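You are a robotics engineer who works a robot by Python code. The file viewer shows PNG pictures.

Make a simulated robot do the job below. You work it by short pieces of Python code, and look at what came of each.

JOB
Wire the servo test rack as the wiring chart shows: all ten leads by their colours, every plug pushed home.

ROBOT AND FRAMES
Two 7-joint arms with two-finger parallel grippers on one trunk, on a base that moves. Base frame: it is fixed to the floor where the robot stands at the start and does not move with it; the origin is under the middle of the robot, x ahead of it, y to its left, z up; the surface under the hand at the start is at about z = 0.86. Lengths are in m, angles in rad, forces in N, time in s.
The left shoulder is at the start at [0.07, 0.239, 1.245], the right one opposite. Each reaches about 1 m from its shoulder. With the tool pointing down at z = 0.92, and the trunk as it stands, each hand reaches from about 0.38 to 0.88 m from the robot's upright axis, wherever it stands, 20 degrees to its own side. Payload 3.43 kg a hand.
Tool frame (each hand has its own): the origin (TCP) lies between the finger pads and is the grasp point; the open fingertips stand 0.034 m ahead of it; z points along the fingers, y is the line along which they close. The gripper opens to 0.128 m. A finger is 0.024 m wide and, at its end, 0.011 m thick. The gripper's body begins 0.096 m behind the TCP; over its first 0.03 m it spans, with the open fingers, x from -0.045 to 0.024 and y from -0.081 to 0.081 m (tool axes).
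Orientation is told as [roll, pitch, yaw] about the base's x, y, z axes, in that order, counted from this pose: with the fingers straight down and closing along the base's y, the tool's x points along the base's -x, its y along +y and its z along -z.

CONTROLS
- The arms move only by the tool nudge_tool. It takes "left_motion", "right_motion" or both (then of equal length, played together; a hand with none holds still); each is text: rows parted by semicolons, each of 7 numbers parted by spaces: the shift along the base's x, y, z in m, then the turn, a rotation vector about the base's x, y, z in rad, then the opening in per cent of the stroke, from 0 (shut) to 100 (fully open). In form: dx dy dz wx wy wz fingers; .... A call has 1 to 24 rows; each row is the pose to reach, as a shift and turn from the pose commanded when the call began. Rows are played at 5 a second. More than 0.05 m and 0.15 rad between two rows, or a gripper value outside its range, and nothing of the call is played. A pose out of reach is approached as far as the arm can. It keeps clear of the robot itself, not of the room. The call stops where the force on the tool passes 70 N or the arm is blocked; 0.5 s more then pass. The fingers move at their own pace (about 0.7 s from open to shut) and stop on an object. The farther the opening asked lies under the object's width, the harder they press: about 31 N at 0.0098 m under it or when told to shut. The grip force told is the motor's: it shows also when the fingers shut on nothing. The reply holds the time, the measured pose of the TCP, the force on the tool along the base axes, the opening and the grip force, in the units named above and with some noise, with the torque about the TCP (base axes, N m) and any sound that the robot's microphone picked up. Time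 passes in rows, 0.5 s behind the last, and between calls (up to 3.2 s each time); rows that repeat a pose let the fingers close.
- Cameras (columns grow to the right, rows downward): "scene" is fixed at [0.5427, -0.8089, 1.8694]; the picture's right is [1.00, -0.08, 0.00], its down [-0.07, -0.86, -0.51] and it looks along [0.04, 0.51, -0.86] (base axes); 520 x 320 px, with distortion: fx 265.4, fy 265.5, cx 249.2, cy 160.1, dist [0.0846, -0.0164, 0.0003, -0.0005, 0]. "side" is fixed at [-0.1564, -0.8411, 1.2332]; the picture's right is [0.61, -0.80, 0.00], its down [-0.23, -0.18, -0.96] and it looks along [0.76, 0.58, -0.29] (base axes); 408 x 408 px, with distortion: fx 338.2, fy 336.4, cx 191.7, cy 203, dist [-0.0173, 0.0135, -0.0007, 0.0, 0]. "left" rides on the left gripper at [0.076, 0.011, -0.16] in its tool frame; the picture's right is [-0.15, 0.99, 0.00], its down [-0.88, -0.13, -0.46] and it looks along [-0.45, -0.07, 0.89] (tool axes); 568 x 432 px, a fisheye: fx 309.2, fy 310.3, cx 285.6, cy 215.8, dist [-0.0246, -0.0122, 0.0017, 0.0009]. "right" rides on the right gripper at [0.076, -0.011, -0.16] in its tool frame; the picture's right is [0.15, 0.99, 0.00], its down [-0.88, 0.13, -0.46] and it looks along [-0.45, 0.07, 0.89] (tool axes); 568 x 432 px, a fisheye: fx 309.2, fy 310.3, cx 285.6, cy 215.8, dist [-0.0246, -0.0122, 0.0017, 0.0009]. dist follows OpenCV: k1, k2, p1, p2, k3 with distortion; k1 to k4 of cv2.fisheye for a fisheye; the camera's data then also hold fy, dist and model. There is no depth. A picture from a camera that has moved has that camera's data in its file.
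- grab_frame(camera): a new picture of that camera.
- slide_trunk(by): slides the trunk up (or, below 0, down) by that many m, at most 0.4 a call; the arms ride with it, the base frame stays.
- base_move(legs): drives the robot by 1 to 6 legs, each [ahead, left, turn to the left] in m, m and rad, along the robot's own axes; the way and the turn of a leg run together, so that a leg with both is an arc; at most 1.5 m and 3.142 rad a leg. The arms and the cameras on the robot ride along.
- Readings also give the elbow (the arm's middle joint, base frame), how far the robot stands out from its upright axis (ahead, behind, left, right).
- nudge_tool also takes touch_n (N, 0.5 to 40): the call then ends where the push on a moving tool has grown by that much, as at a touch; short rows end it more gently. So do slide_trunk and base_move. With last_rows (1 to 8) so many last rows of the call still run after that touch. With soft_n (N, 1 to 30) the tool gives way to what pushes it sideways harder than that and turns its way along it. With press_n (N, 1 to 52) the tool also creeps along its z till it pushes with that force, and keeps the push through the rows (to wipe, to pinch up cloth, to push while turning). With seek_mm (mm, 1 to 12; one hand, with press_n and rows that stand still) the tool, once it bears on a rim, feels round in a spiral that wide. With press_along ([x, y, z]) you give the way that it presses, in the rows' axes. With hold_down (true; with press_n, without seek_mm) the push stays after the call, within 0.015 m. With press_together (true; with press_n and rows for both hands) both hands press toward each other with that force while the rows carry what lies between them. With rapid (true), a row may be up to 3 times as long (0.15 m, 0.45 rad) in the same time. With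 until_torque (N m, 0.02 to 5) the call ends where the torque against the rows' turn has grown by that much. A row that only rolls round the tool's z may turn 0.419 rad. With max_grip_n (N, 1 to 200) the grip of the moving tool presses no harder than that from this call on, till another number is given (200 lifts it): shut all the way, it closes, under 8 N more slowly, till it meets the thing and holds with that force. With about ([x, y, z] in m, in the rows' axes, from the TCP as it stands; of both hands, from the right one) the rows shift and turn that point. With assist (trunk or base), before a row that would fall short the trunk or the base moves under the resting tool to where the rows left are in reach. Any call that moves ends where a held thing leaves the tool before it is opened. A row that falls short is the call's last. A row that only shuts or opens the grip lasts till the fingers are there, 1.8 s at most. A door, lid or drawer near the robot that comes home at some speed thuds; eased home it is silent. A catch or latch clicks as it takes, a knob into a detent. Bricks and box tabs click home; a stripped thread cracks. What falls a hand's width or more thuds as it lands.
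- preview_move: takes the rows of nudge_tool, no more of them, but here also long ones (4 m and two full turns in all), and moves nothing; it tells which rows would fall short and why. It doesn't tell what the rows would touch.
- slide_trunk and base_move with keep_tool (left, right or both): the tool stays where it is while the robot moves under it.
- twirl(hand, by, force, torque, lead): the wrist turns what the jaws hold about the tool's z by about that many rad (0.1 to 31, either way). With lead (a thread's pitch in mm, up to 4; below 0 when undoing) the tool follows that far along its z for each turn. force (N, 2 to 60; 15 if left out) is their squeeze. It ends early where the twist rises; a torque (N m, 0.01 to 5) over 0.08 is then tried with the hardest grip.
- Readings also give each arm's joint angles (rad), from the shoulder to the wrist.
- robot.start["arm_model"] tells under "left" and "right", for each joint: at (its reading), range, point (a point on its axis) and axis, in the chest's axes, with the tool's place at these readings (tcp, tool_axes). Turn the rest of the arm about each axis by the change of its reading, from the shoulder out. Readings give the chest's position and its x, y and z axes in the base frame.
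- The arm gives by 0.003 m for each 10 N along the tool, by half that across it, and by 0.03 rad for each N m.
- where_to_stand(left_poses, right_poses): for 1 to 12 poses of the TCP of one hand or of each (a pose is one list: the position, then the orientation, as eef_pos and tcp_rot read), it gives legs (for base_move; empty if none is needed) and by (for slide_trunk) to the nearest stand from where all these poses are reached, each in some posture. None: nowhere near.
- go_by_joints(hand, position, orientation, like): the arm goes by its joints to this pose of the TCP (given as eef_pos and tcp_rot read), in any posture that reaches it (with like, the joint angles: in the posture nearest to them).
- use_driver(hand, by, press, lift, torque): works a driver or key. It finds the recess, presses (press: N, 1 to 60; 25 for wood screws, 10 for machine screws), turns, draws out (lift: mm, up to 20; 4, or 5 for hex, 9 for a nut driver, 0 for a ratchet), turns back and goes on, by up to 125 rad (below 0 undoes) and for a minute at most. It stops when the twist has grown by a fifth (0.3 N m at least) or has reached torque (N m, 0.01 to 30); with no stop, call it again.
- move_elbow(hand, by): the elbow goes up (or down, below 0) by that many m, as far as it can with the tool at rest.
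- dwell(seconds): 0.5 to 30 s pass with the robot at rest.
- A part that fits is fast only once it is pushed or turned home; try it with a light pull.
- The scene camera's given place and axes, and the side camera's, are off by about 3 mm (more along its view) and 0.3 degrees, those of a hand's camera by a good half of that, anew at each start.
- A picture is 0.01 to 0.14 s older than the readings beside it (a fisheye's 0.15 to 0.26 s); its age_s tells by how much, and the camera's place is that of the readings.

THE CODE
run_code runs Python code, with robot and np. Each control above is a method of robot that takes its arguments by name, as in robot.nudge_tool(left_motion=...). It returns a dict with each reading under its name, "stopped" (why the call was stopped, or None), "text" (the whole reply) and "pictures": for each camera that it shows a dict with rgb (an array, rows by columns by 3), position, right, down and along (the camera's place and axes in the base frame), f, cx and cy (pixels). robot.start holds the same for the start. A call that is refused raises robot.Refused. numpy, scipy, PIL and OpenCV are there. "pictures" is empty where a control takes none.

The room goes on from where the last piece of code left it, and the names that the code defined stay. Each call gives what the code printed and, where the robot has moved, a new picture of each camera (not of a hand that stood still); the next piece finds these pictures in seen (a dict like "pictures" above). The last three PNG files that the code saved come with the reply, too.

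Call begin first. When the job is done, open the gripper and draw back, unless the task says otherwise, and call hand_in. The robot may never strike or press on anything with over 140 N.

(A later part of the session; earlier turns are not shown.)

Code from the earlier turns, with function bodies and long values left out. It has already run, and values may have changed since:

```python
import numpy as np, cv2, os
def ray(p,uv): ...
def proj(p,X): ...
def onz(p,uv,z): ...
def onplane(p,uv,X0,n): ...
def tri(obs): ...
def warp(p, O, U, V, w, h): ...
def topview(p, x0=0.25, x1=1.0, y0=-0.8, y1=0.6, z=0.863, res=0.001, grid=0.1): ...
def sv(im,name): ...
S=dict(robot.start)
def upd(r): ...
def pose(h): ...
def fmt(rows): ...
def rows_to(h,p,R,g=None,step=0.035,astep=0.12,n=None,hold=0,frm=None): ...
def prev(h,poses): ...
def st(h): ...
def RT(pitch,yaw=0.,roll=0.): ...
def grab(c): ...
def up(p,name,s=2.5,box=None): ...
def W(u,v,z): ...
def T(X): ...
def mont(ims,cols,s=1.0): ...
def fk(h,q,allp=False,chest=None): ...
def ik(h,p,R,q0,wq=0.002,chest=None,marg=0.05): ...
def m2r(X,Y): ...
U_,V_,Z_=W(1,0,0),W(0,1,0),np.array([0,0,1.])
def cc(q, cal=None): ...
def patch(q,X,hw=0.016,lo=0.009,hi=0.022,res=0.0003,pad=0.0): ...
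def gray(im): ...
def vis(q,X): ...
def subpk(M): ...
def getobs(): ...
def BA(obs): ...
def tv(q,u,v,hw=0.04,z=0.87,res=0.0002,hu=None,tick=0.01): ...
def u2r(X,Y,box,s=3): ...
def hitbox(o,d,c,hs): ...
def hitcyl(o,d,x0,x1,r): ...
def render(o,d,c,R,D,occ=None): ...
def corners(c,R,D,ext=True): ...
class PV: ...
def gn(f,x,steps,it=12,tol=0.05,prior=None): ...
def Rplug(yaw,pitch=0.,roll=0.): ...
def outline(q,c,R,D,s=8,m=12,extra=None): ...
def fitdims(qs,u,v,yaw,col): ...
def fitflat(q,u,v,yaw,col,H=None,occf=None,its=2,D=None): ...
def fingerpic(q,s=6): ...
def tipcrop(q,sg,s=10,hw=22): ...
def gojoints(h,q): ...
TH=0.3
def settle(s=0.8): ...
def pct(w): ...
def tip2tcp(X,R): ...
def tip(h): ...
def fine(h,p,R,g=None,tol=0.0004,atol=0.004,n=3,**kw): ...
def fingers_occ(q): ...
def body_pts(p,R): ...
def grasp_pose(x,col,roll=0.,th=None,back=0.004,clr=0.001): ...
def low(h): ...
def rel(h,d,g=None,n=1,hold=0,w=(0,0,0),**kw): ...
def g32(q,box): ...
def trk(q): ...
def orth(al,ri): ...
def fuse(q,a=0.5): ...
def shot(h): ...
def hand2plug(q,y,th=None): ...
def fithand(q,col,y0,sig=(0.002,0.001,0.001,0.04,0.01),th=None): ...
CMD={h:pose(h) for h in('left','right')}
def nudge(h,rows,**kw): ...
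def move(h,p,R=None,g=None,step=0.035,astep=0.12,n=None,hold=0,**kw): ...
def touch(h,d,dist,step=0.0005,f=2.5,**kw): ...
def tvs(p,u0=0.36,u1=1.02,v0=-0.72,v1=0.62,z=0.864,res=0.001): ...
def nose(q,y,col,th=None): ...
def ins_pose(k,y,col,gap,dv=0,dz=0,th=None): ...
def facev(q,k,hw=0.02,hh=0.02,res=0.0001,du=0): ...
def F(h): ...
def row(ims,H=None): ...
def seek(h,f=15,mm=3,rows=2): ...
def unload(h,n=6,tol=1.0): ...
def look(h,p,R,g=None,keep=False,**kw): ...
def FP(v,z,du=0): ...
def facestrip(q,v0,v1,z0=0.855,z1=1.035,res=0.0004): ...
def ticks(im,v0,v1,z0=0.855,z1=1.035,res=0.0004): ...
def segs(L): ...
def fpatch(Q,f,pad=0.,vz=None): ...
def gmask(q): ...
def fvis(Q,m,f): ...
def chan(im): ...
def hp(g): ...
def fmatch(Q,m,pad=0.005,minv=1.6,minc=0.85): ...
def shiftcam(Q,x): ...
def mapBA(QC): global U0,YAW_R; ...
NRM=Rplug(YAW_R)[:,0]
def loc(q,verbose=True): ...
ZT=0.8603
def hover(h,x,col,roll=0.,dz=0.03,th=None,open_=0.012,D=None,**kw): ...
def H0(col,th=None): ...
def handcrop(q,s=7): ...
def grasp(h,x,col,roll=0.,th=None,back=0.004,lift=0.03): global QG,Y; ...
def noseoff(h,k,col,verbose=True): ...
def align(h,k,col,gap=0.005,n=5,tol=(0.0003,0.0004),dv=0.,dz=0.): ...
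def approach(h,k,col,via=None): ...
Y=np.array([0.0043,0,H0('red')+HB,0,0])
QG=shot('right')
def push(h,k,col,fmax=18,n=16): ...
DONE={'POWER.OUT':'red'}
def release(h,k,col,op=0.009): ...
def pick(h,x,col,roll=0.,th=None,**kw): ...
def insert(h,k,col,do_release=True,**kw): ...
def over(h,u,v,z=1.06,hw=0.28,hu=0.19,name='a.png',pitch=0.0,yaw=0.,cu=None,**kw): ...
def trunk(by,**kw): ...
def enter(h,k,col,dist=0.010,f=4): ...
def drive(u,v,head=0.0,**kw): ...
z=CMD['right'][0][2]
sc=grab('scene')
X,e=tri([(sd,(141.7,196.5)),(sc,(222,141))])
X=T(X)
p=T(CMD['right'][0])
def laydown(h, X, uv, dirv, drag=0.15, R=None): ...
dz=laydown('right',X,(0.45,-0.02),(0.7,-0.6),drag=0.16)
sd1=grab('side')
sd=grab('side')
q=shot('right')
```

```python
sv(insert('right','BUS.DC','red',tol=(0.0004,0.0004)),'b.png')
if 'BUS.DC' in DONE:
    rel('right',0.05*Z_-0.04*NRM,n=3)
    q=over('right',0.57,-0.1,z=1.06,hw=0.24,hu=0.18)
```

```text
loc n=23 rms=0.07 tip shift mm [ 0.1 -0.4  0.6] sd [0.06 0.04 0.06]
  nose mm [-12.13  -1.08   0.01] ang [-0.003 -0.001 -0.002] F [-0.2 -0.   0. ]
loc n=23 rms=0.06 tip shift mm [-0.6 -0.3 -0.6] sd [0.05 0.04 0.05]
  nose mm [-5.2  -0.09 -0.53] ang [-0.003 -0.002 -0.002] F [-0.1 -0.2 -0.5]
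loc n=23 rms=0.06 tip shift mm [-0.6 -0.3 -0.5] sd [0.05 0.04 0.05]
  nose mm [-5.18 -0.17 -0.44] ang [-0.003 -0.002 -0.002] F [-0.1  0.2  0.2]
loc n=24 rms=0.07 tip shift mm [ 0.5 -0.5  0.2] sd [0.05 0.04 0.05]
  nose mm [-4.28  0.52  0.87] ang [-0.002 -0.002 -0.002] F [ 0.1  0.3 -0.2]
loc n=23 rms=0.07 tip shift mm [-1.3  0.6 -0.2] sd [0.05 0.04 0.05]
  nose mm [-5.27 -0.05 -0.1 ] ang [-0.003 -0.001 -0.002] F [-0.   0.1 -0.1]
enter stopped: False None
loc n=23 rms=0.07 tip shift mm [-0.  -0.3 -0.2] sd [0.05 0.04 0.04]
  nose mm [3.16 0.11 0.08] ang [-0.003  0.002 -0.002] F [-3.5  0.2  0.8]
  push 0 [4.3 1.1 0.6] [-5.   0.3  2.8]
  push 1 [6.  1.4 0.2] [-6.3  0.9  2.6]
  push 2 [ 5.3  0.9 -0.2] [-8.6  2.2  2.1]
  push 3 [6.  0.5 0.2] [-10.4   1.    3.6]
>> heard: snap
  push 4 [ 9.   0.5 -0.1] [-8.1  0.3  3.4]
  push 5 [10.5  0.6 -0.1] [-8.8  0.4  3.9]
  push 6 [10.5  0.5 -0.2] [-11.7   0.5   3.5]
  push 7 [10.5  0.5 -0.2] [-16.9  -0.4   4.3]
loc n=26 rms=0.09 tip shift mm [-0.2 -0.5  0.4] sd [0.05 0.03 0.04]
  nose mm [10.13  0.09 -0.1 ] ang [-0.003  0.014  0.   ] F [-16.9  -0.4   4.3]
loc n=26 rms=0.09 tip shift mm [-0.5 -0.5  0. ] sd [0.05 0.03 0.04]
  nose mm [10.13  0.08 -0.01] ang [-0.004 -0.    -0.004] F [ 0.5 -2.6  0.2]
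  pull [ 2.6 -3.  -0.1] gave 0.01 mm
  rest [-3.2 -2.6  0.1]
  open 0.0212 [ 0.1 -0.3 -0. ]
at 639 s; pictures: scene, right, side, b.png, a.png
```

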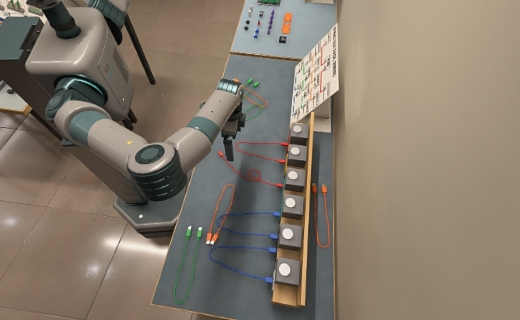

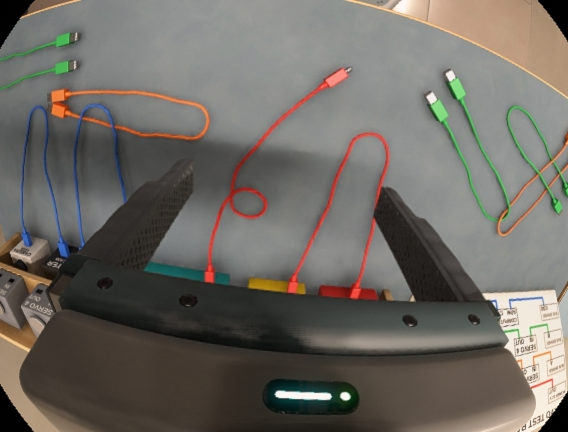

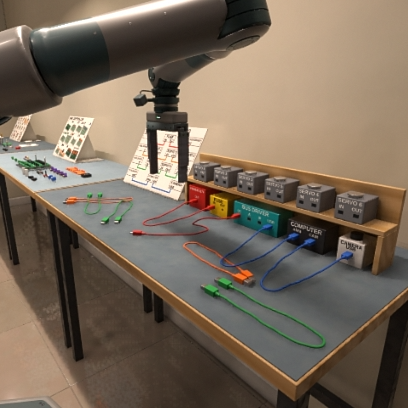

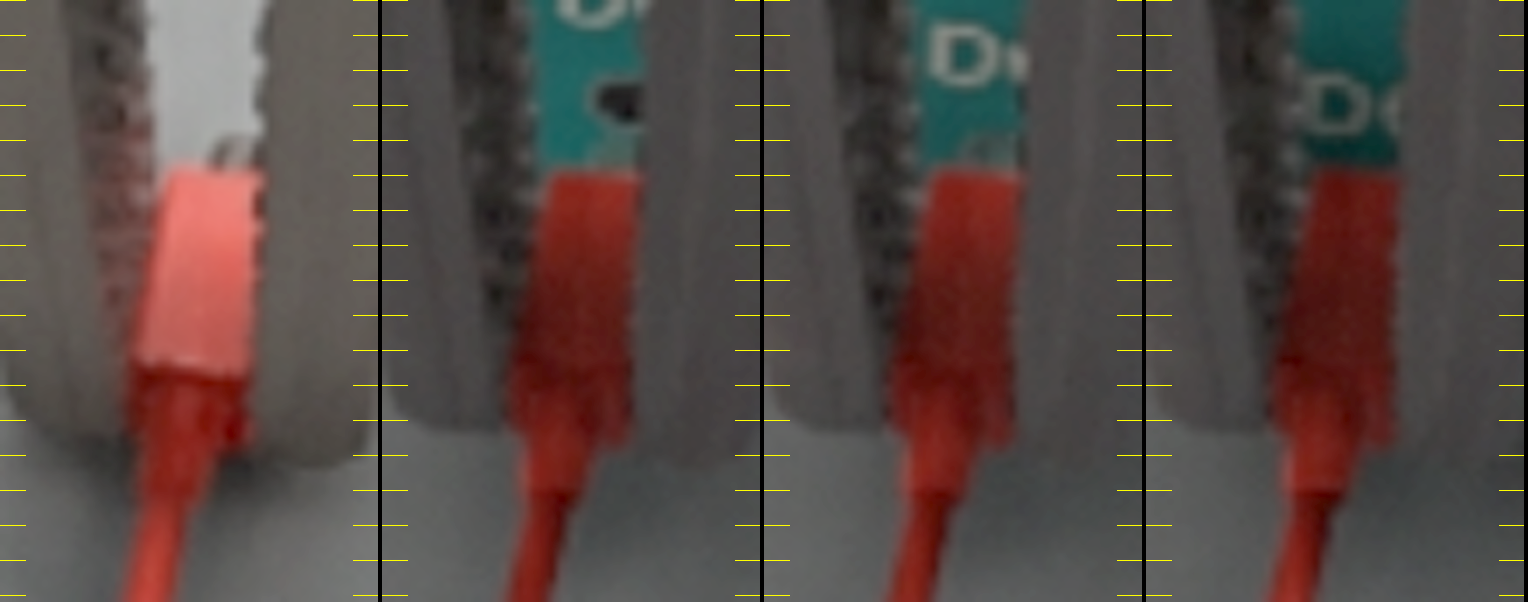

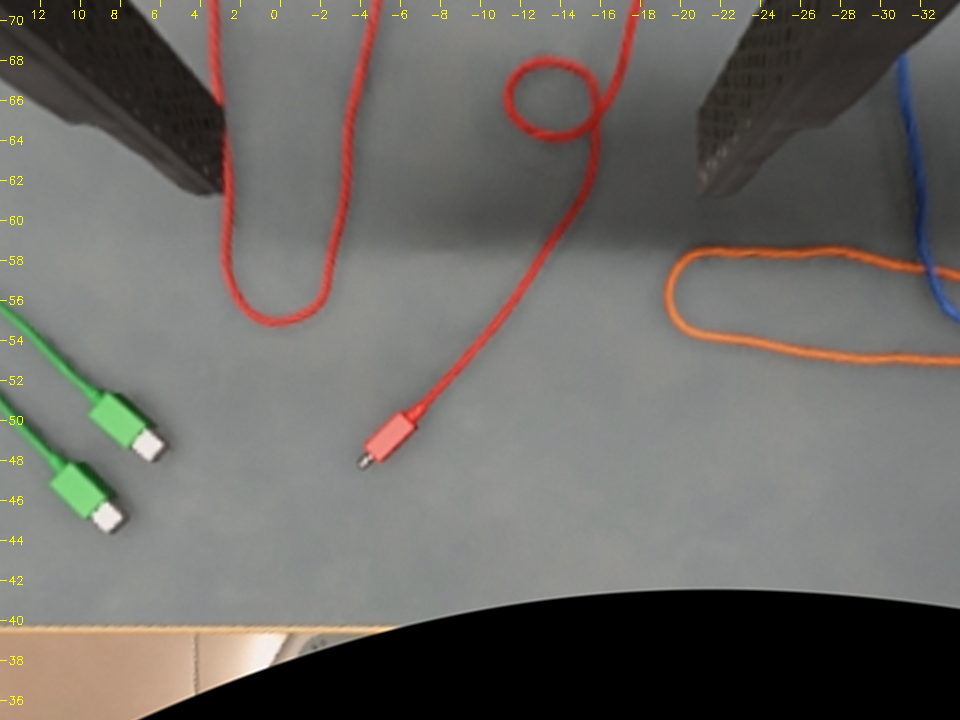

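```python
move('right',W(0.52,-0.07,1.03),RT(0.2,1.2),g=pct(0.024)); move('right',W(0.50,-0.06,1.0),RT(TH,2.35))
im=pick('right',[0.492,-0.056,2.35],'red'); w=S['right_gripper_width']
if w<0.0101: Y[2]+=0.00075; print('on its side')
move('right',W(0.50,-0.07,1.10),RT(TH,2.2),step=0.012)
move('right',W(0.54,-0.09,1.20),RT(TH,1.2),step=0.008,astep=0.08); print(S['right_wrist_force'])
move('right',W(0.66,-0.10,1.08),RT(TH,0.0),step=0.012)
move('right',W(0.70,-0.102,0.98),RT(TH,0.0),step=0.012)
approach('right','FUSE.OUT','red'); settle(); q=shot('right')
sv(row([im,handcrop(q)]),'a.png')
```

```text
plug [ 0.4904 -0.0531  2.3505] rms 3.3 shift [-0.0016  0.0029  0.0005]
plug [ 0.4907 -0.0524  2.3438] rms 3.4 shift [ 0.0003  0.0006 -0.0066]
touch: True low 0.8603
width 0.011 F [ 0.7 -0.6  1.6] low 0.8601
on table [0.0049 0.0001 0.0015 0.     0.0096] rms 5.1
[-0.4, -0.6, -0.8]
at 673 s; pictures: scene, right, side, a.png
```

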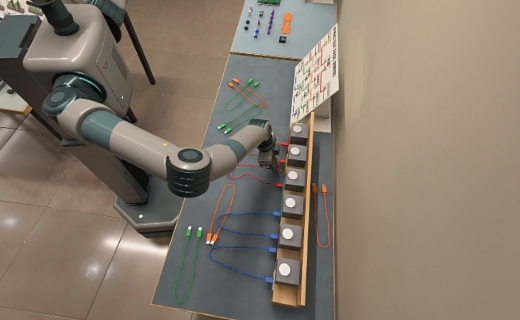

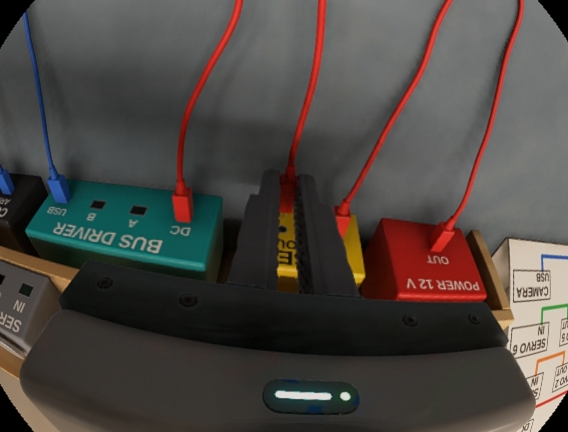

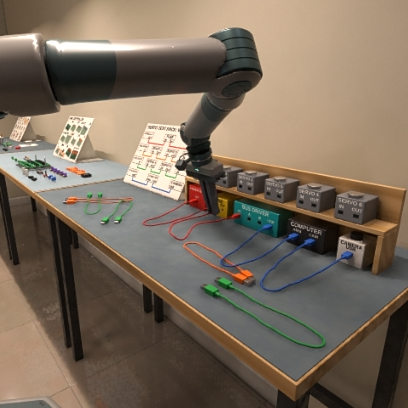

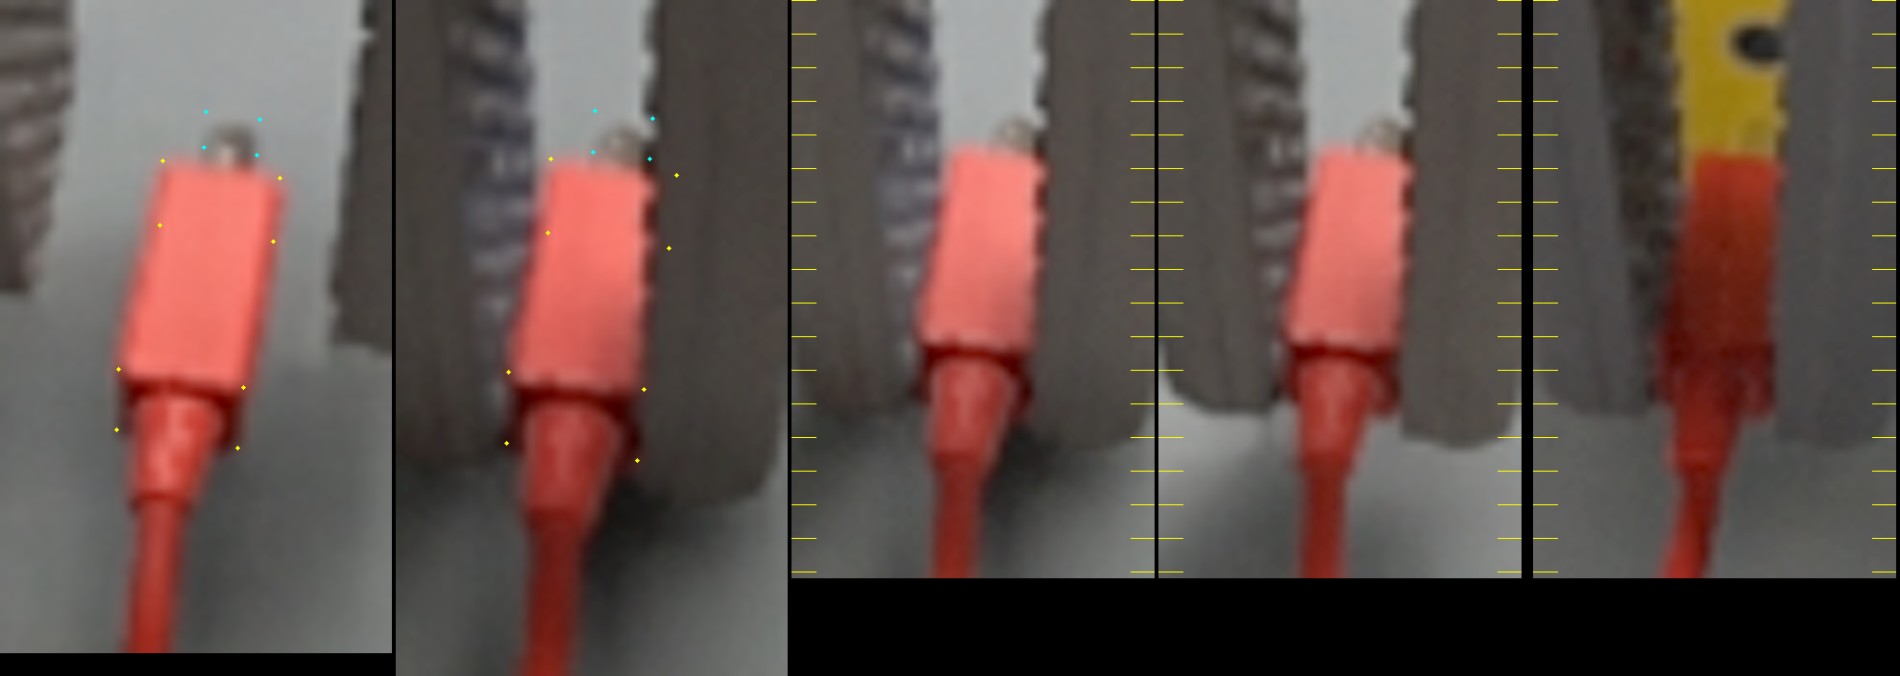

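```python
sv(insert('right','FUSE.OUT','red',tol=(0.0004,0.0005)),'b.png')
if 'FUSE.OUT' in DONE:
    rel('right',0.05*Z_-0.04*NRM,n=3)
    q=over('right',0.55,-0.33,z=1.06,hw=0.3,hu=0.16,cu=0.54)
```

```text
loc n=18 rms=0.08 tip shift mm [-0.5 -0.7 -0.2] sd [0.06 0.07 0.06]
  nose mm [-11.3   -1.84  -0.63] ang [ 0.003  0.    -0.003] F [ 0.   0.3 -0.2]
loc n=17 rms=0.06 tip shift mm [ 0.1 -0.5  0.6] sd [0.06 0.07 0.06]
  nose mm [-5.46  0.66 -0.33] ang [ 0.003  0.001 -0.003] F [0.1 0.1 0.2]
loc n=17 rms=0.07 tip shift mm [ 0.  -0.4  0.3] sd [0.06 0.07 0.06]
  nose mm [-5.26  0.24  0.68] ang [ 0.003  0.001 -0.003] F [ 0.   0.5 -0.1]
loc n=17 rms=0.07 tip shift mm [ 0.1 -0.8 -0.4] sd [0.06 0.07 0.06]
  nose mm [-5.28  0.04 -0.29] ang [ 0.003  0.002 -0.003] F [0.3 0.3 0. ]
enter stopped: True None
loc n=16 rms=0.07 tip shift mm [-0.2 -0.5  0.8] sd [0.08 0.07 0.06]
  nose mm [ 3.46  0.06 -0.41] ang [ 0.003  0.    -0.003] F [-0.6  0.3 -0.7]
  push 0 [ 3.5  1.7 -1.3] [-4.6 -0.3 -0.5]
  push 1 [ 4.4  1.  -1.2] [-6.3 -0.6  0.1]
  push 2 [ 5.1  1.8 -1. ] [-8.1 -0.2 -0.1]
  push 3 [ 5.3  1.8 -1.1] [-9.   0.7  0.3]
  push 4 [ 9.3 -0.3 -0.6] [-9.   0.7  0.1]
>> heard: snap
  push 5 [11.2  0.9 -1. ] [-8.5  0.8 -0.3]
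  push 6 [11.2  0.8 -1. ] [-10.1   1.5  -0.1]
  push 7 [11.3  0.8 -1. ] [-14.8   0.2   0.4]
loc n=16 rms=0.06 tip shift mm [-0.1 -0.6  0.2] sd [0.08 0.06 0.05]
  nose mm [10.22  0.05 -0.45] ang [ 0.003  0.013 -0.001] F [-14.8   0.2   0.4]
loc n=16 rms=0.06 tip shift mm [-0.6 -0.8 -0. ] sd [0.08 0.06 0.05]
  nose mm [10.24  0.05 -0.37] ang [ 0.004 -0.001 -0.002] F [ 0.3  0.8 -0. ]
  pull [ 2.6  0.6 -0.5] gave 0.00 mm
  rest [-1.9  0.5 -0.1]
  open 0.0209 [-0.4  0.2  0.1]
at 705 s; pictures: scene, right, side, b.png, a.png
```

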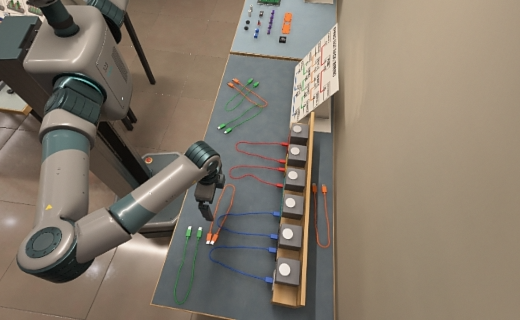

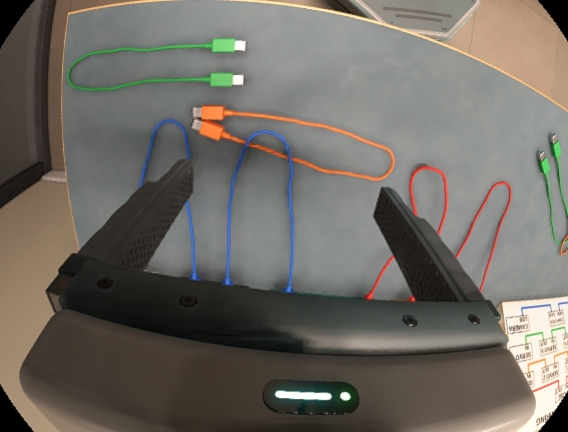

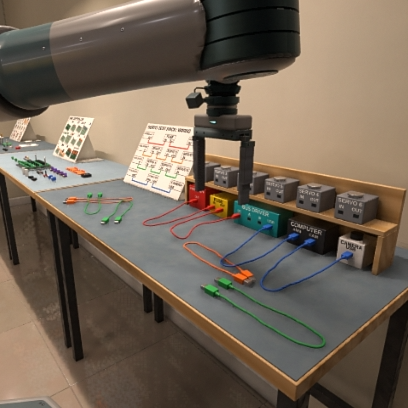

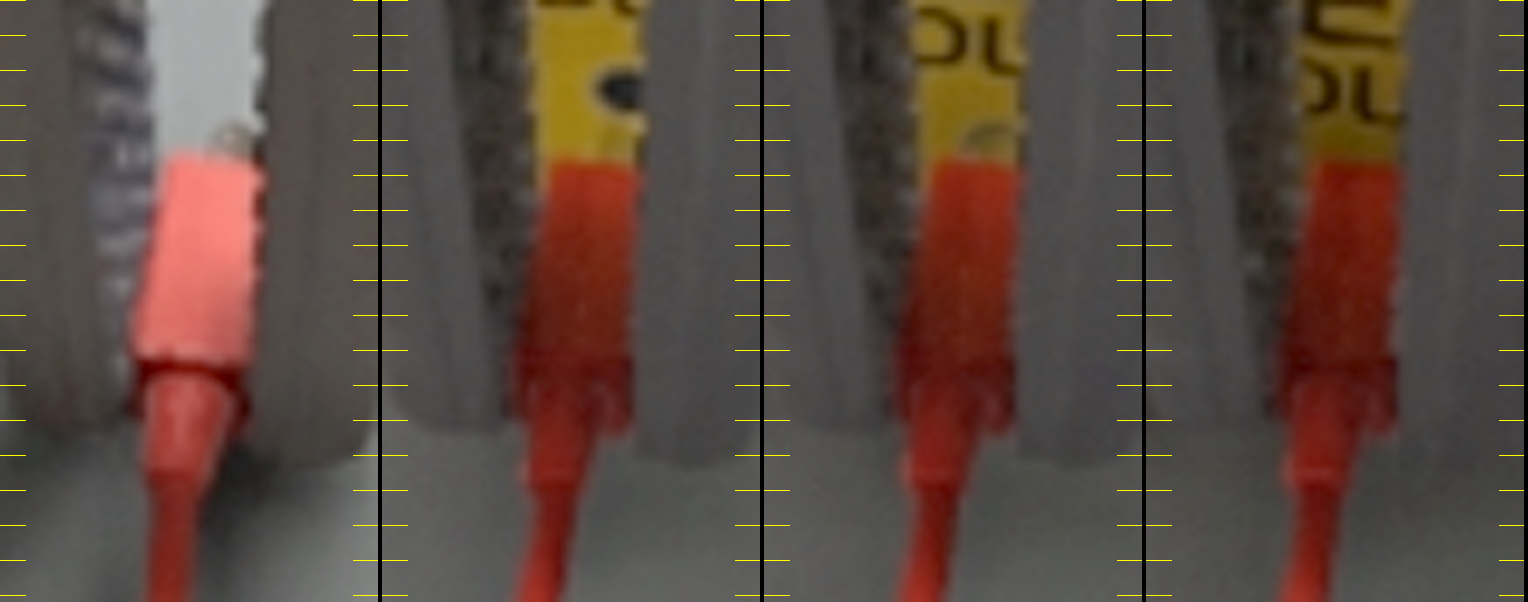

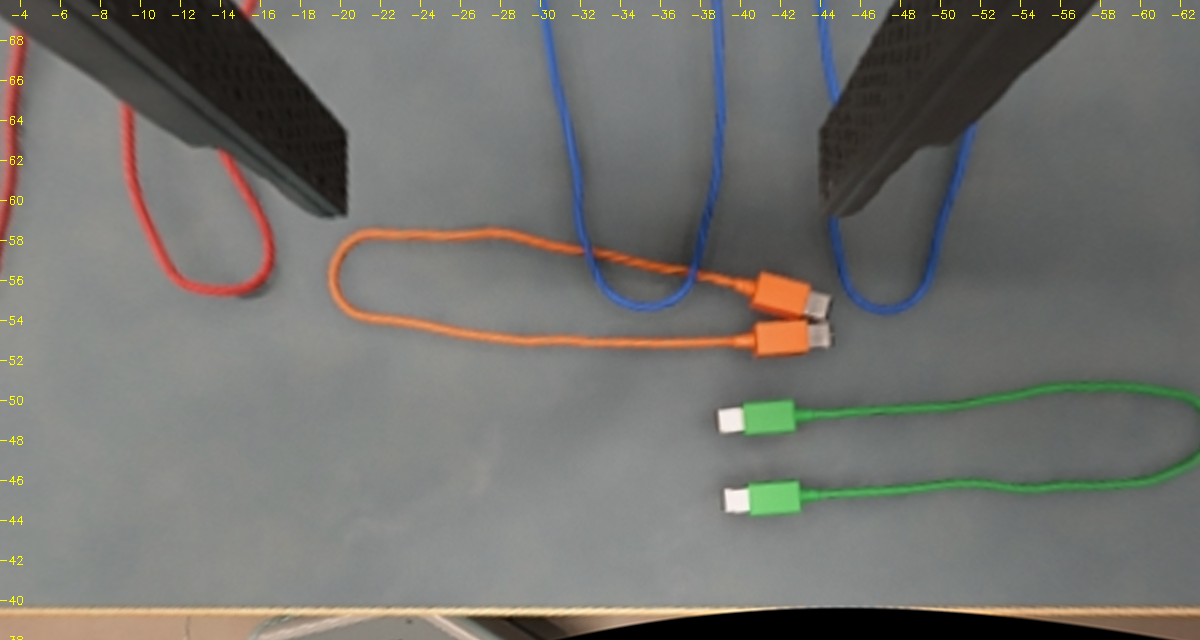

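```python
def cordgrip(h,u,v,yaw,op=0.016,pitch=0.0,lo=0.0005):
    R=RT(pitch,yaw); p=tip2tcp(W(u,v,ZT+0.012*np.sin(pitch)),R)
    move(h,p+[0,0,0.05],R,g=pct(op)); move(h,p+[0,0,0.012],R,step=0.012); move(h,p+[0,0,0.005],R,n=2,hold=1)
    r=touch(h,[0,0,-1],0.011,f=2.5); print('touch',r['stopped'] is not None,'low %.4f'%low(h))
    if r['stopped'] is None or abs(low(h)-ZT)>0.0025: raise Exception('unexpected touch height')
    rel(h,[0,0,0],g=0,hold=4); print('width',S[h+'_gripper_width'],S[h+'_grasp_force'])
    rel(h,[0,0,0.004],n=2)
move('right',W(0.53,-0.30,1.0),RT(0.0,1.45),g=pct(0.016))
cordgrip('right',0.531,-0.30,1.45)
p=T(CMD['right'][0]); move('right',W(0.475,-0.21,p[2]),RT(0.0,1.9),step=0.008,hold=1); print(S['right_gripper_width'])
rel('right',[0,0,-0.002],g=pct(0.016),hold=3); rel('right',[0,0,0.05],n=3)
q=over('right',0.55,-0.30,z=1.06,hw=0.25,hu=0.16,cu=0.54)
```

```text
touch True low 0.8598
width 0.003 31.1
0.003
at 728 s; pictures: scene, right, side, a.png
```

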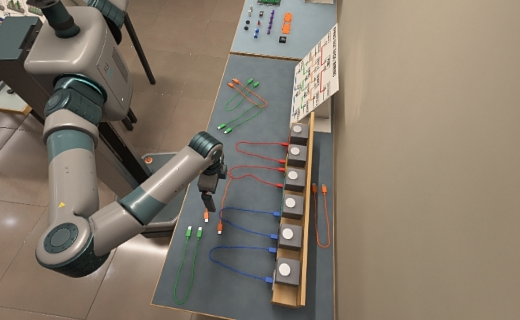

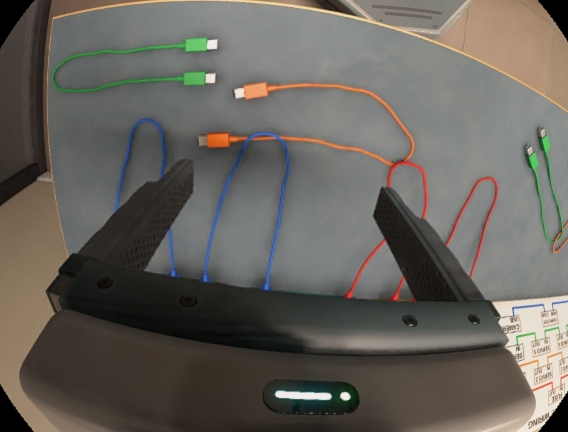

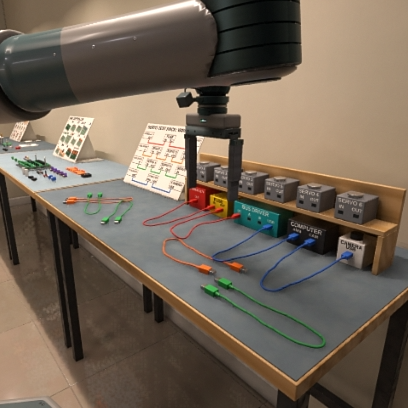

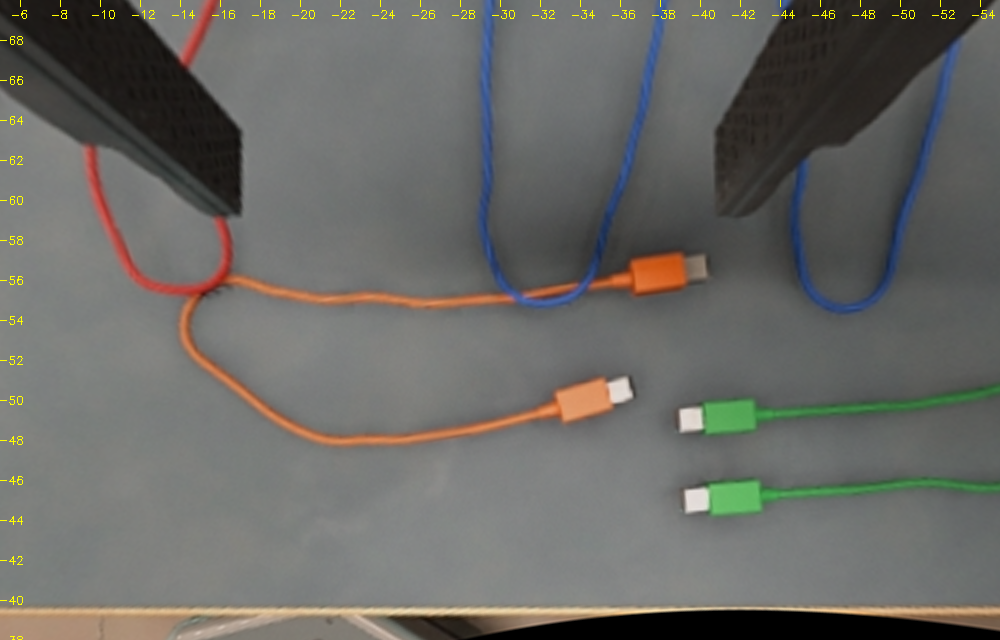

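```python
move('right',W(0.56,-0.37,1.0),RT(TH,-1.48),g=pct(0.027))
im=pick('right',[0.563,-0.379,-1.48],'orange')
p=T(CMD['right'][0])
move('right',W(p[0]-0.04,p[1]-0.005,p[2]+0.005),RT(TH,-1.65),step=0.008)
move('right',W(0.53,-0.33,1.06),RT(TH,-1.4),step=0.012)
move('right',W(0.66,-0.23,1.03),RT(TH,-0.1),step=0.012)
approach('right','BUS.A','orange'); settle(); q=shot('right')
sv(row([im,handcrop(q)]),'a.png')
```

```text
plug [ 0.5625 -0.3773 -1.4296] rms 3.0 shift [-0.0005  0.0017  0.0504]
plug [ 0.5634 -0.3776 -1.4268] rms 2.6 shift [ 0.0009 -0.0004  0.0029]
touch: True low 0.8598
width 0.0147 F [0.5 1.  1.8] low 0.8597
on table [0.0059 0.0001 0.002  0.     0.0119] rms 2.6
at 757 s; pictures: scene, right, side, a.png
```

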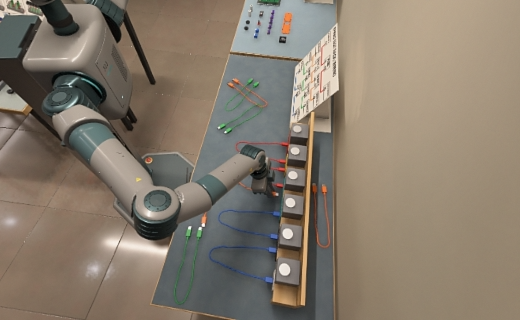

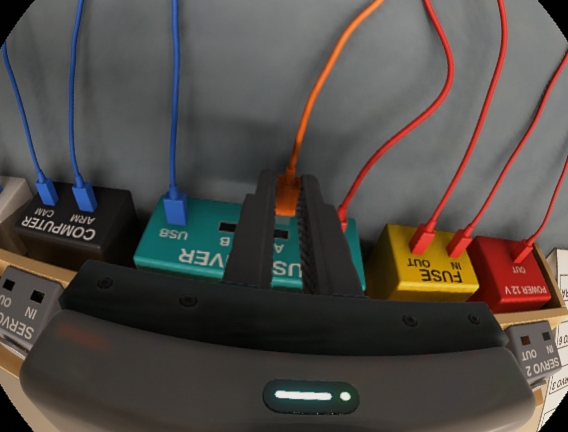

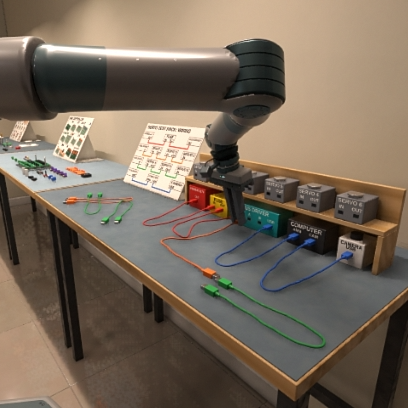

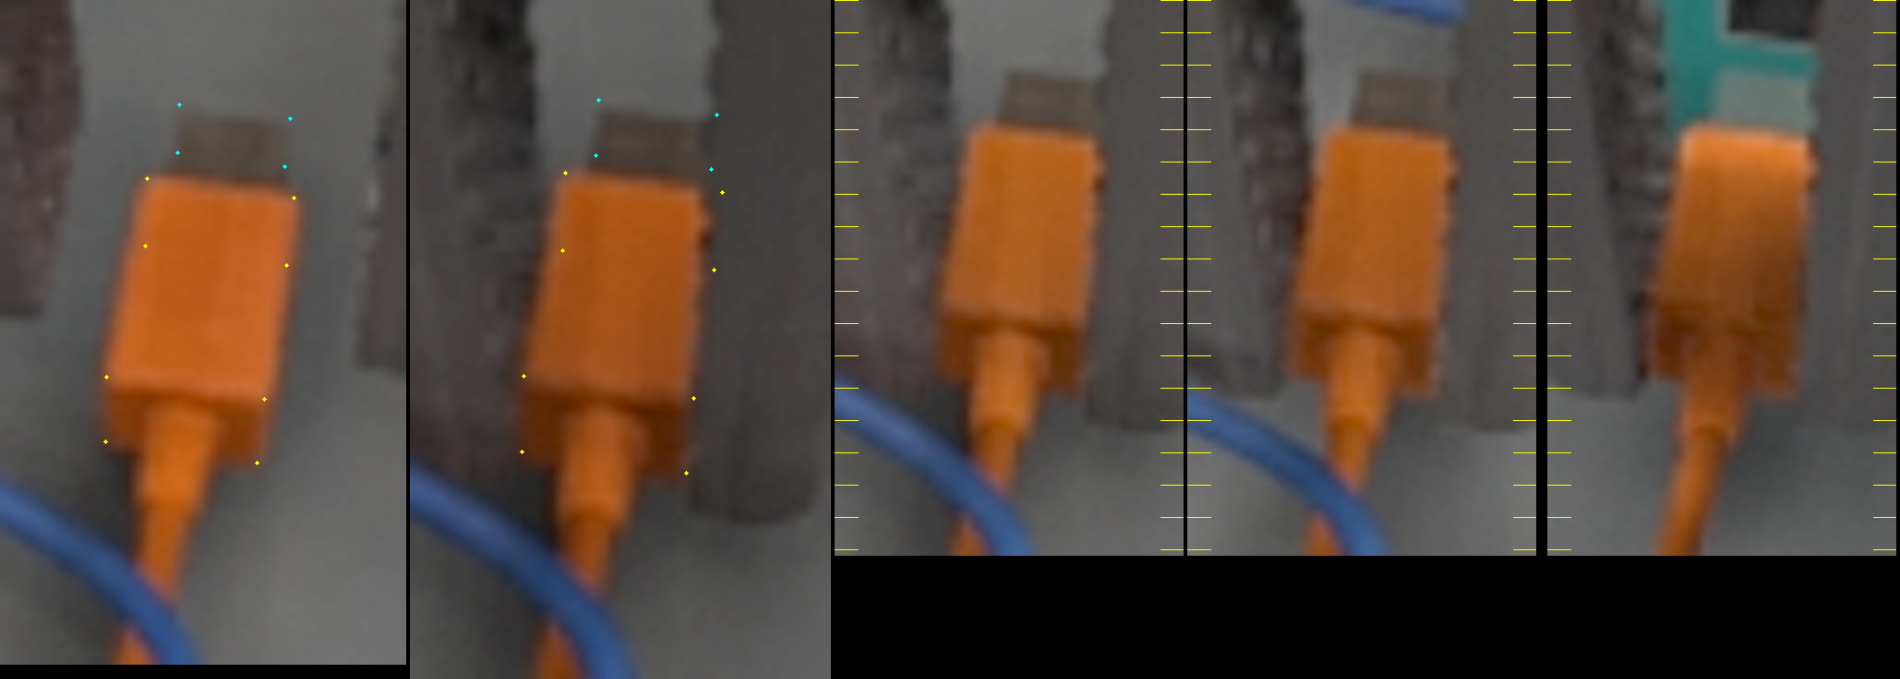

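```python
Y[2]+=0.0003
sv(insert('right','BUS.A','orange',tol=(0.0004,0.0004)),'b.png')
if 'BUS.A' in DONE:
    rel('right',0.05*Z_-0.04*NRM,n=3)
    q=over('right',0.56,-0.27,z=1.06,hw=0.25,hu=0.16,cu=0.56)
```

```text
loc n=22 rms=0.06 tip shift mm [-0.9 -0.5  0.3] sd [0.06 0.06 0.06]
  nose mm [-12.97  -0.44   0.35] ang [ 0.     0.001 -0.004] F [-0.1  0.3 -0.2]
loc n=23 rms=0.06 tip shift mm [-0.5 -1.1 -0.8] sd [0.05 0.06 0.05]
  nose mm [-4.98 -0.5  -0.38] ang [ 0.     0.001 -0.004] F [-0.4  0.2 -0.3]
loc n=23 rms=0.06 tip shift mm [-0.5 -1.1 -0.8] sd [0.05 0.06 0.05]
  nose mm [-4.98 -0.47 -0.35] ang [ 0.     0.001 -0.004] F [-0.2  0.3  0. ]
loc n=23 rms=0.06 tip shift mm [-0.6 -0.  -0. ] sd [0.05 0.06 0.05]
  nose mm [-5.06 -0.01  0.76] ang [ 0.     0.001 -0.004] F [ 0.1  0.1 -0.5]
loc n=22 rms=0.07 tip shift mm [-0.4 -0.   0.4] sd [0.06 0.06 0.05]
  nose mm [-5.17  0.39 -0.23] ang [ 0.     0.    -0.004] F [-0.4  0.  -0.2]
enter stopped: False None
loc n=23 rms=0.06 tip shift mm [-0.5 -0.3  0.6] sd [0.05 0.05 0.04]
  nose mm [3.37 0.38 0.36] ang [-0.001  0.003 -0.005] F [-3.4 -1.6  0.8]
  push 0 [5.4 1.8 0.3] [-2.9 -0.9  2.4]
  push 1 [7.  0.7 1.2] [-4.2 -1.1  2.2]
  push 2 [ 7.6 -0.5  0.4] [-5.8 -0.6  2.6]
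  push 3 [ 8.   1.4 -0.6] [-8.3 -1.4  3. ]
  push 4 [10.5  0.9  0.4] [-11.1  -1.8   3.4]
>> heard: snap
  push 5 [12.1  1.5  0.4] [-8.3 -1.4  3.2]
  push 6 [12.2  0.4  0.7] [-8.1 -0.9  2.8]
  push 7 [12.4  0.6  0.7] [-11.4  -1.3   3.2]
  push 8 [12.5  0.6  0.8] [-14.   -0.4   3.4]
  push 9 [12.5  0.5  0.7] [-16.6  -0.7   4.1]
loc n=19 rms=0.08 tip shift mm [ 0.3 -0.8 -0.2] sd [0.05 0.05 0.04]
  nose mm [12.85  0.37  0.2 ] ang [-0.001  0.016 -0.003] F [-16.6  -0.7   4.1]
loc n=19 rms=0.07 tip shift mm [ 0.1 -0.4  0.1] sd [0.05 0.05 0.04]
  nose mm [12.81  0.33  0.32] ang [-0.     0.    -0.002] F [ 0.4 -3.1  0.4]
  pull [ 2.8 -3.   0.1] gave 0.01 mm
  rest [-1.8 -3.3  0.4]
  open 0.0239 [-0.4 -0.5 -0.1]
at 795 s; pictures: scene, right, side, b.png, a.png
```

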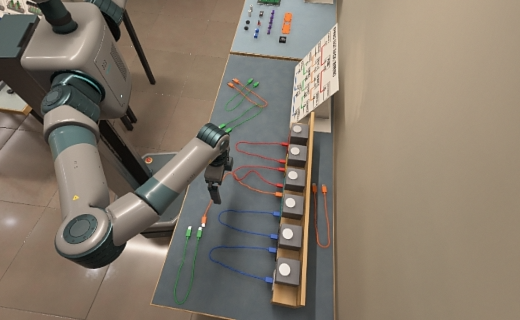

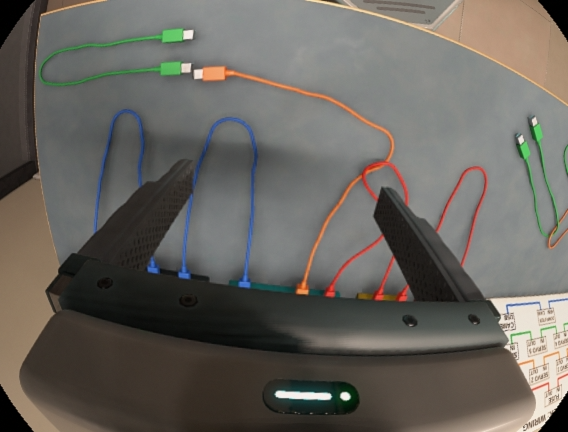

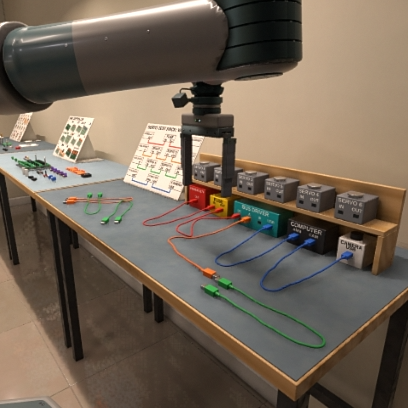

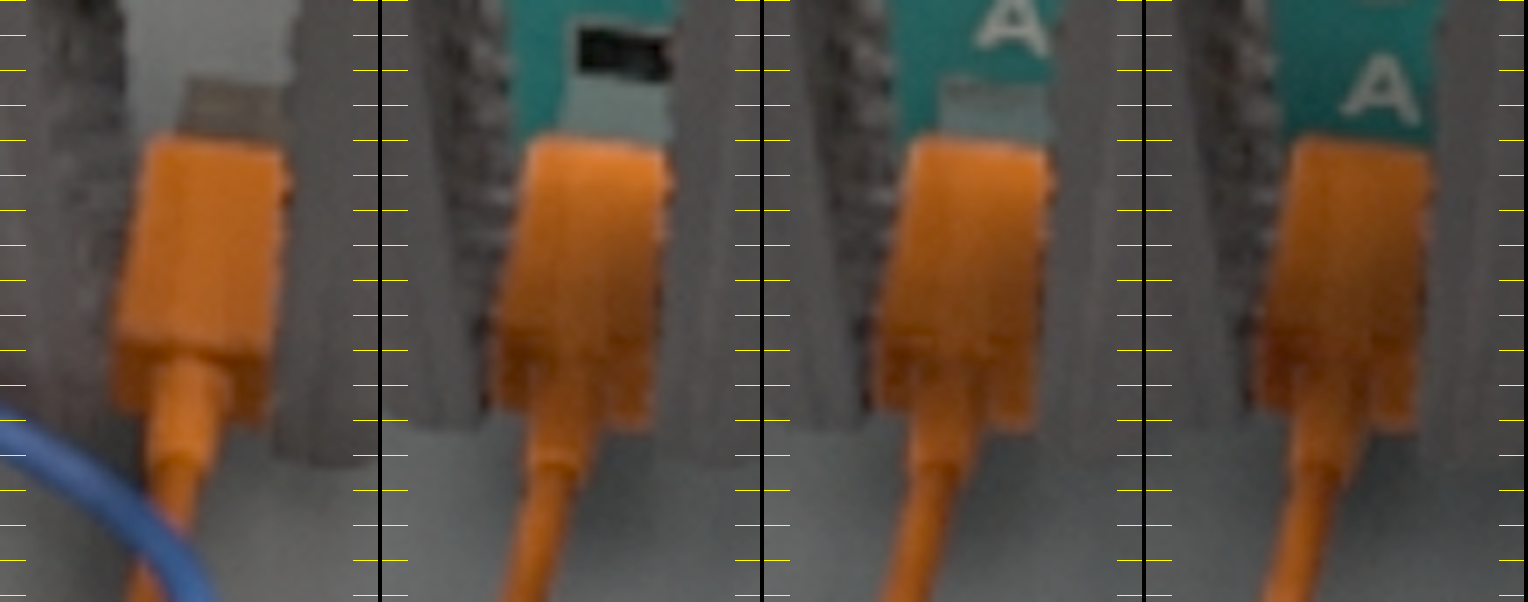

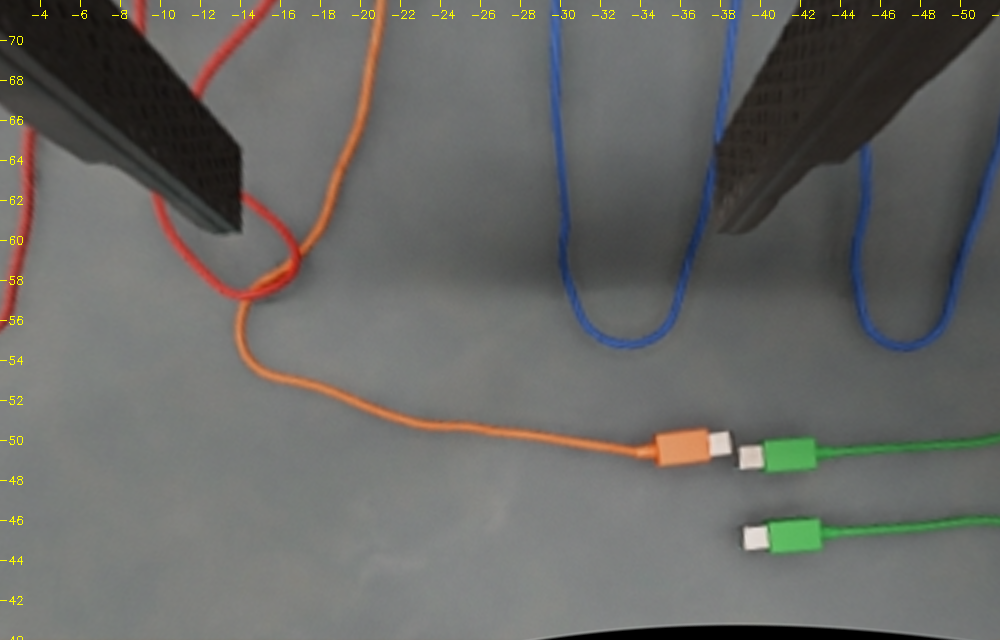

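```python
move('right',W(0.50,-0.355,1.0),RT(TH,-1.47),g=pct(0.027))
im=pick('right',[0.496,-0.362,-1.47],'orange')
p=T(CMD['right'][0])
move('right',W(p[0]+0.01,p[1]-0.09,p[2]+0.02),RT(TH,-1.6),step=0.008)
move('right',W(0.54,-0.36,1.08),RT(TH,-1.3),step=0.012)
move('right',W(0.64,-0.22,1.08),RT(TH,-0.1),step=0.012)
approach('right','S1.IN','orange'); settle(); e,ang,Q=noseoff('right','S1.IN','orange'); st('right')
sv(row([im,handcrop(Q)]),'a.png')
```

```text
plug [ 0.4954 -0.3606 -1.4654] rms 2.8 shift [-0.0006  0.0014  0.0046]
plug [ 0.4956 -0.3608 -1.468 ] rms 3.1 shift [ 0.0002 -0.0001 -0.0026]
touch: True low 0.8595
width 0.0148 F [-0.1 -0.7  1.6] low 0.8593
on table [0.0055 0.0002 0.002  0.     0.0068] rms 2.9
loc n=46 rms=0.10 tip shift mm [-0.2 -0.1 -0.5] sd [0.03 0.05 0.04]
  nose mm [-12.55  -1.28  -0.17] ang [ 0.002 -0.004  0.002] F [ 0.1 -0.2 -0.3]
right pos [0.6636, -0.3472, 1.013] rot [0.002, -0.305, -0.241] F [0.5, -0.8, 0.1] T [0.01, -0.04, 0.02] w 0.0148 gf 30.9 q [1.639, 0.93, -1.766, 1.803, 1.295, -1.295, 1.171] elb [0.3551, -0.5623, 1.2881]
at 825 s; pictures: scene, right, side, a.png
```

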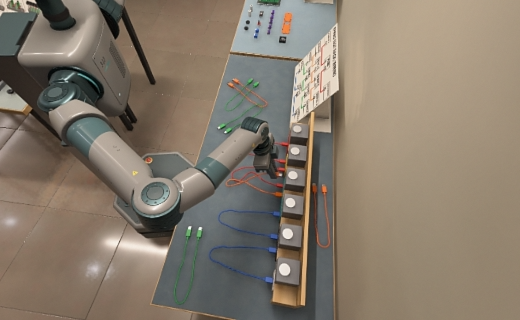

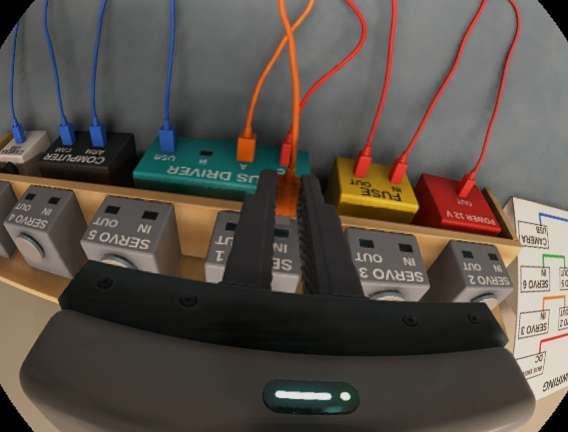

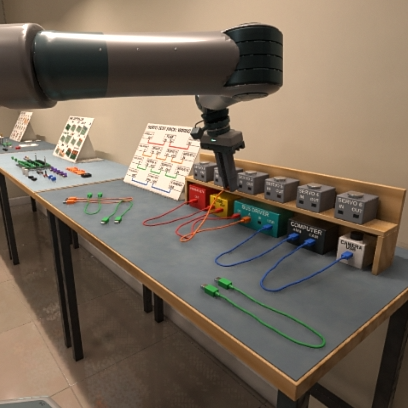

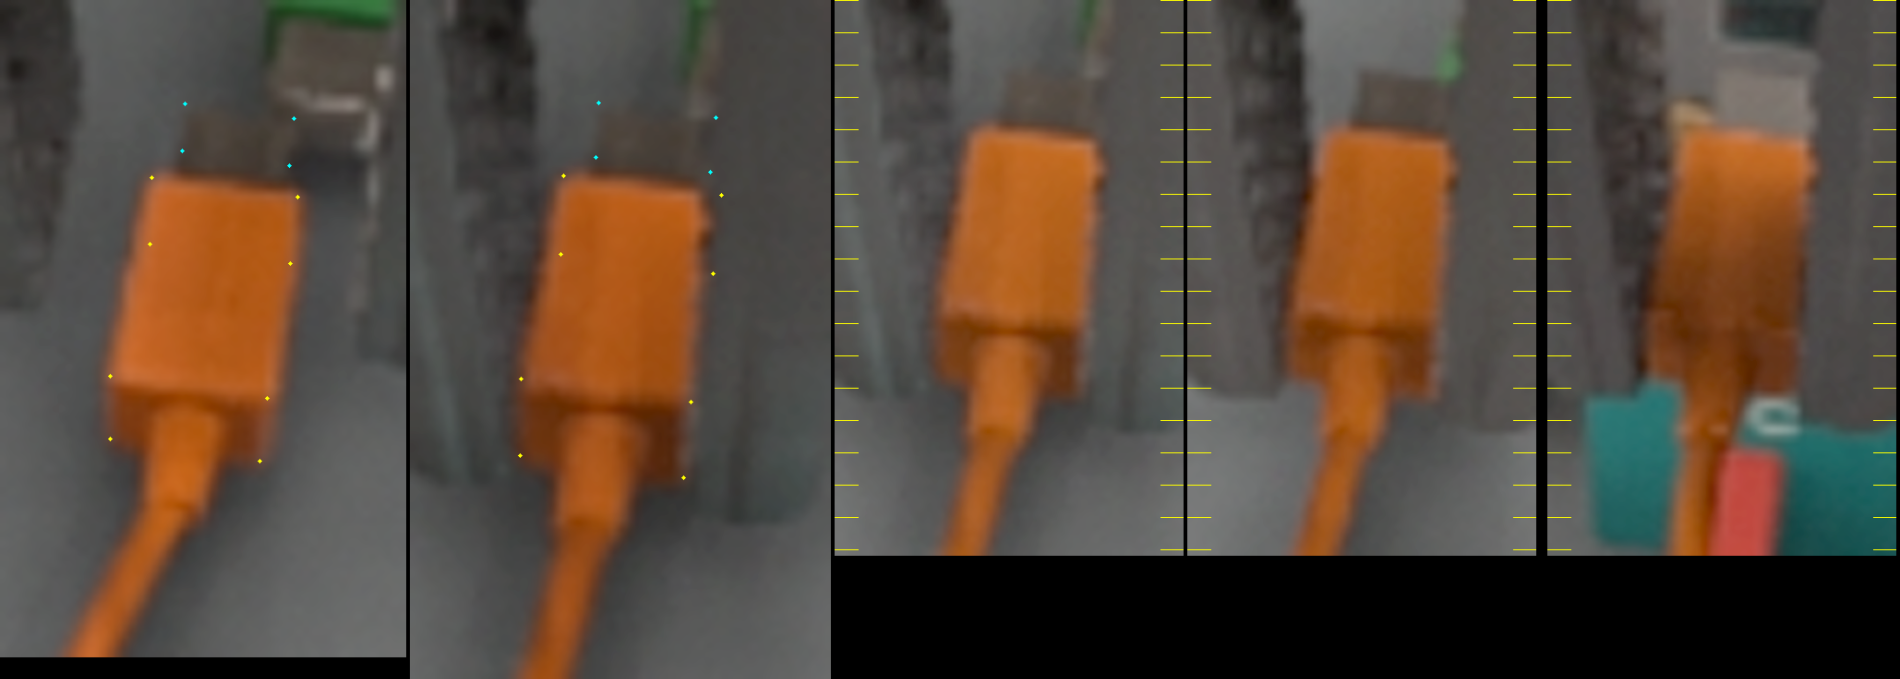

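```python
sv(insert('right','S1.IN','orange',tol=(0.0004,0.0005)),'b.png')
if 'S1.IN' in DONE:
    rel('right',0.03*Z_-0.04*NRM,n=3)
    q=over('right',0.58,-0.36,z=1.10,hw=0.31,hu=0.19,cu=0.58)
```

```text
loc n=46 rms=0.10 tip shift mm [-0.2 -0.1 -0.5] sd [0.03 0.05 0.04]
  nose mm [-12.55  -1.23  -0.18] ang [ 0.002 -0.004  0.002] F [-0.2  0.1 -0.3]
loc n=42 rms=0.10 tip shift mm [-0.3 -0.1  0.1] sd [0.03 0.04 0.04]
  nose mm [-4.9   0.07  0.04] ang [ 0.002 -0.005  0.002] F [0.1 0.1 0. ]
enter stopped: False None
loc n=45 rms=0.10 tip shift mm [-0.7 -0.4  0.1] sd [0.03 0.04 0.03]
  nose mm [ 3.94  0.06 -0.34] ang [0.001 0.003 0.003] F [-3.6  0.  -0.9]
  push 0 [5.2 0.8 0.9] [-2.8 -0.1 -0.7]
  push 1 [ 6.4  0.4 -0.9] [-4.  -0.4 -0.6]
  push 2 [ 7.7  1.2 -1. ] [-6.4 -0.6 -0.3]
  push 3 [8.7 0.9 1.2] [-8.4 -0.9  0.5]
  push 4 [8.9 1.  1.2] [-9.7 -0.3  0.4]
>> heard: snap
  push 5 [11.  -0.6 -0.3] [-8.  -0.8 -0.4]
  push 6 [12.5  1.  -0.5] [-7.9 -0.9  0.4]
  push 7 [12.9  0.9 -0.4] [-11.8   0.2   0.6]
  push 8 [12.8  0.9 -0.5] [-14.6   0.2   1. ]
loc n=43 rms=0.10 tip shift mm [-0.  -0.9  0.6] sd [0.03 0.04 0.03]
  nose mm [12.96  0.4  -0.46] ang [0.    0.015 0.004] F [-14.6   0.2   1. ]
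loc n=44 rms=0.11 tip shift mm [-0.3 -0.3  0.2] sd [0.03 0.04 0.03]
  nose mm [12.96  0.38 -0.36] ang [ 0.001 -0.001  0.001] F [ 0.6 -1.1 -0.5]
  pull [ 2.5 -2.8 -0.3] gave 0.01 mm
  rest [-2.  -2.1  0. ]
  open 0.0241 [-0.5 -0.4 -0.2]
at 856 s; pictures: scene, right, side, b.png, a.png
```

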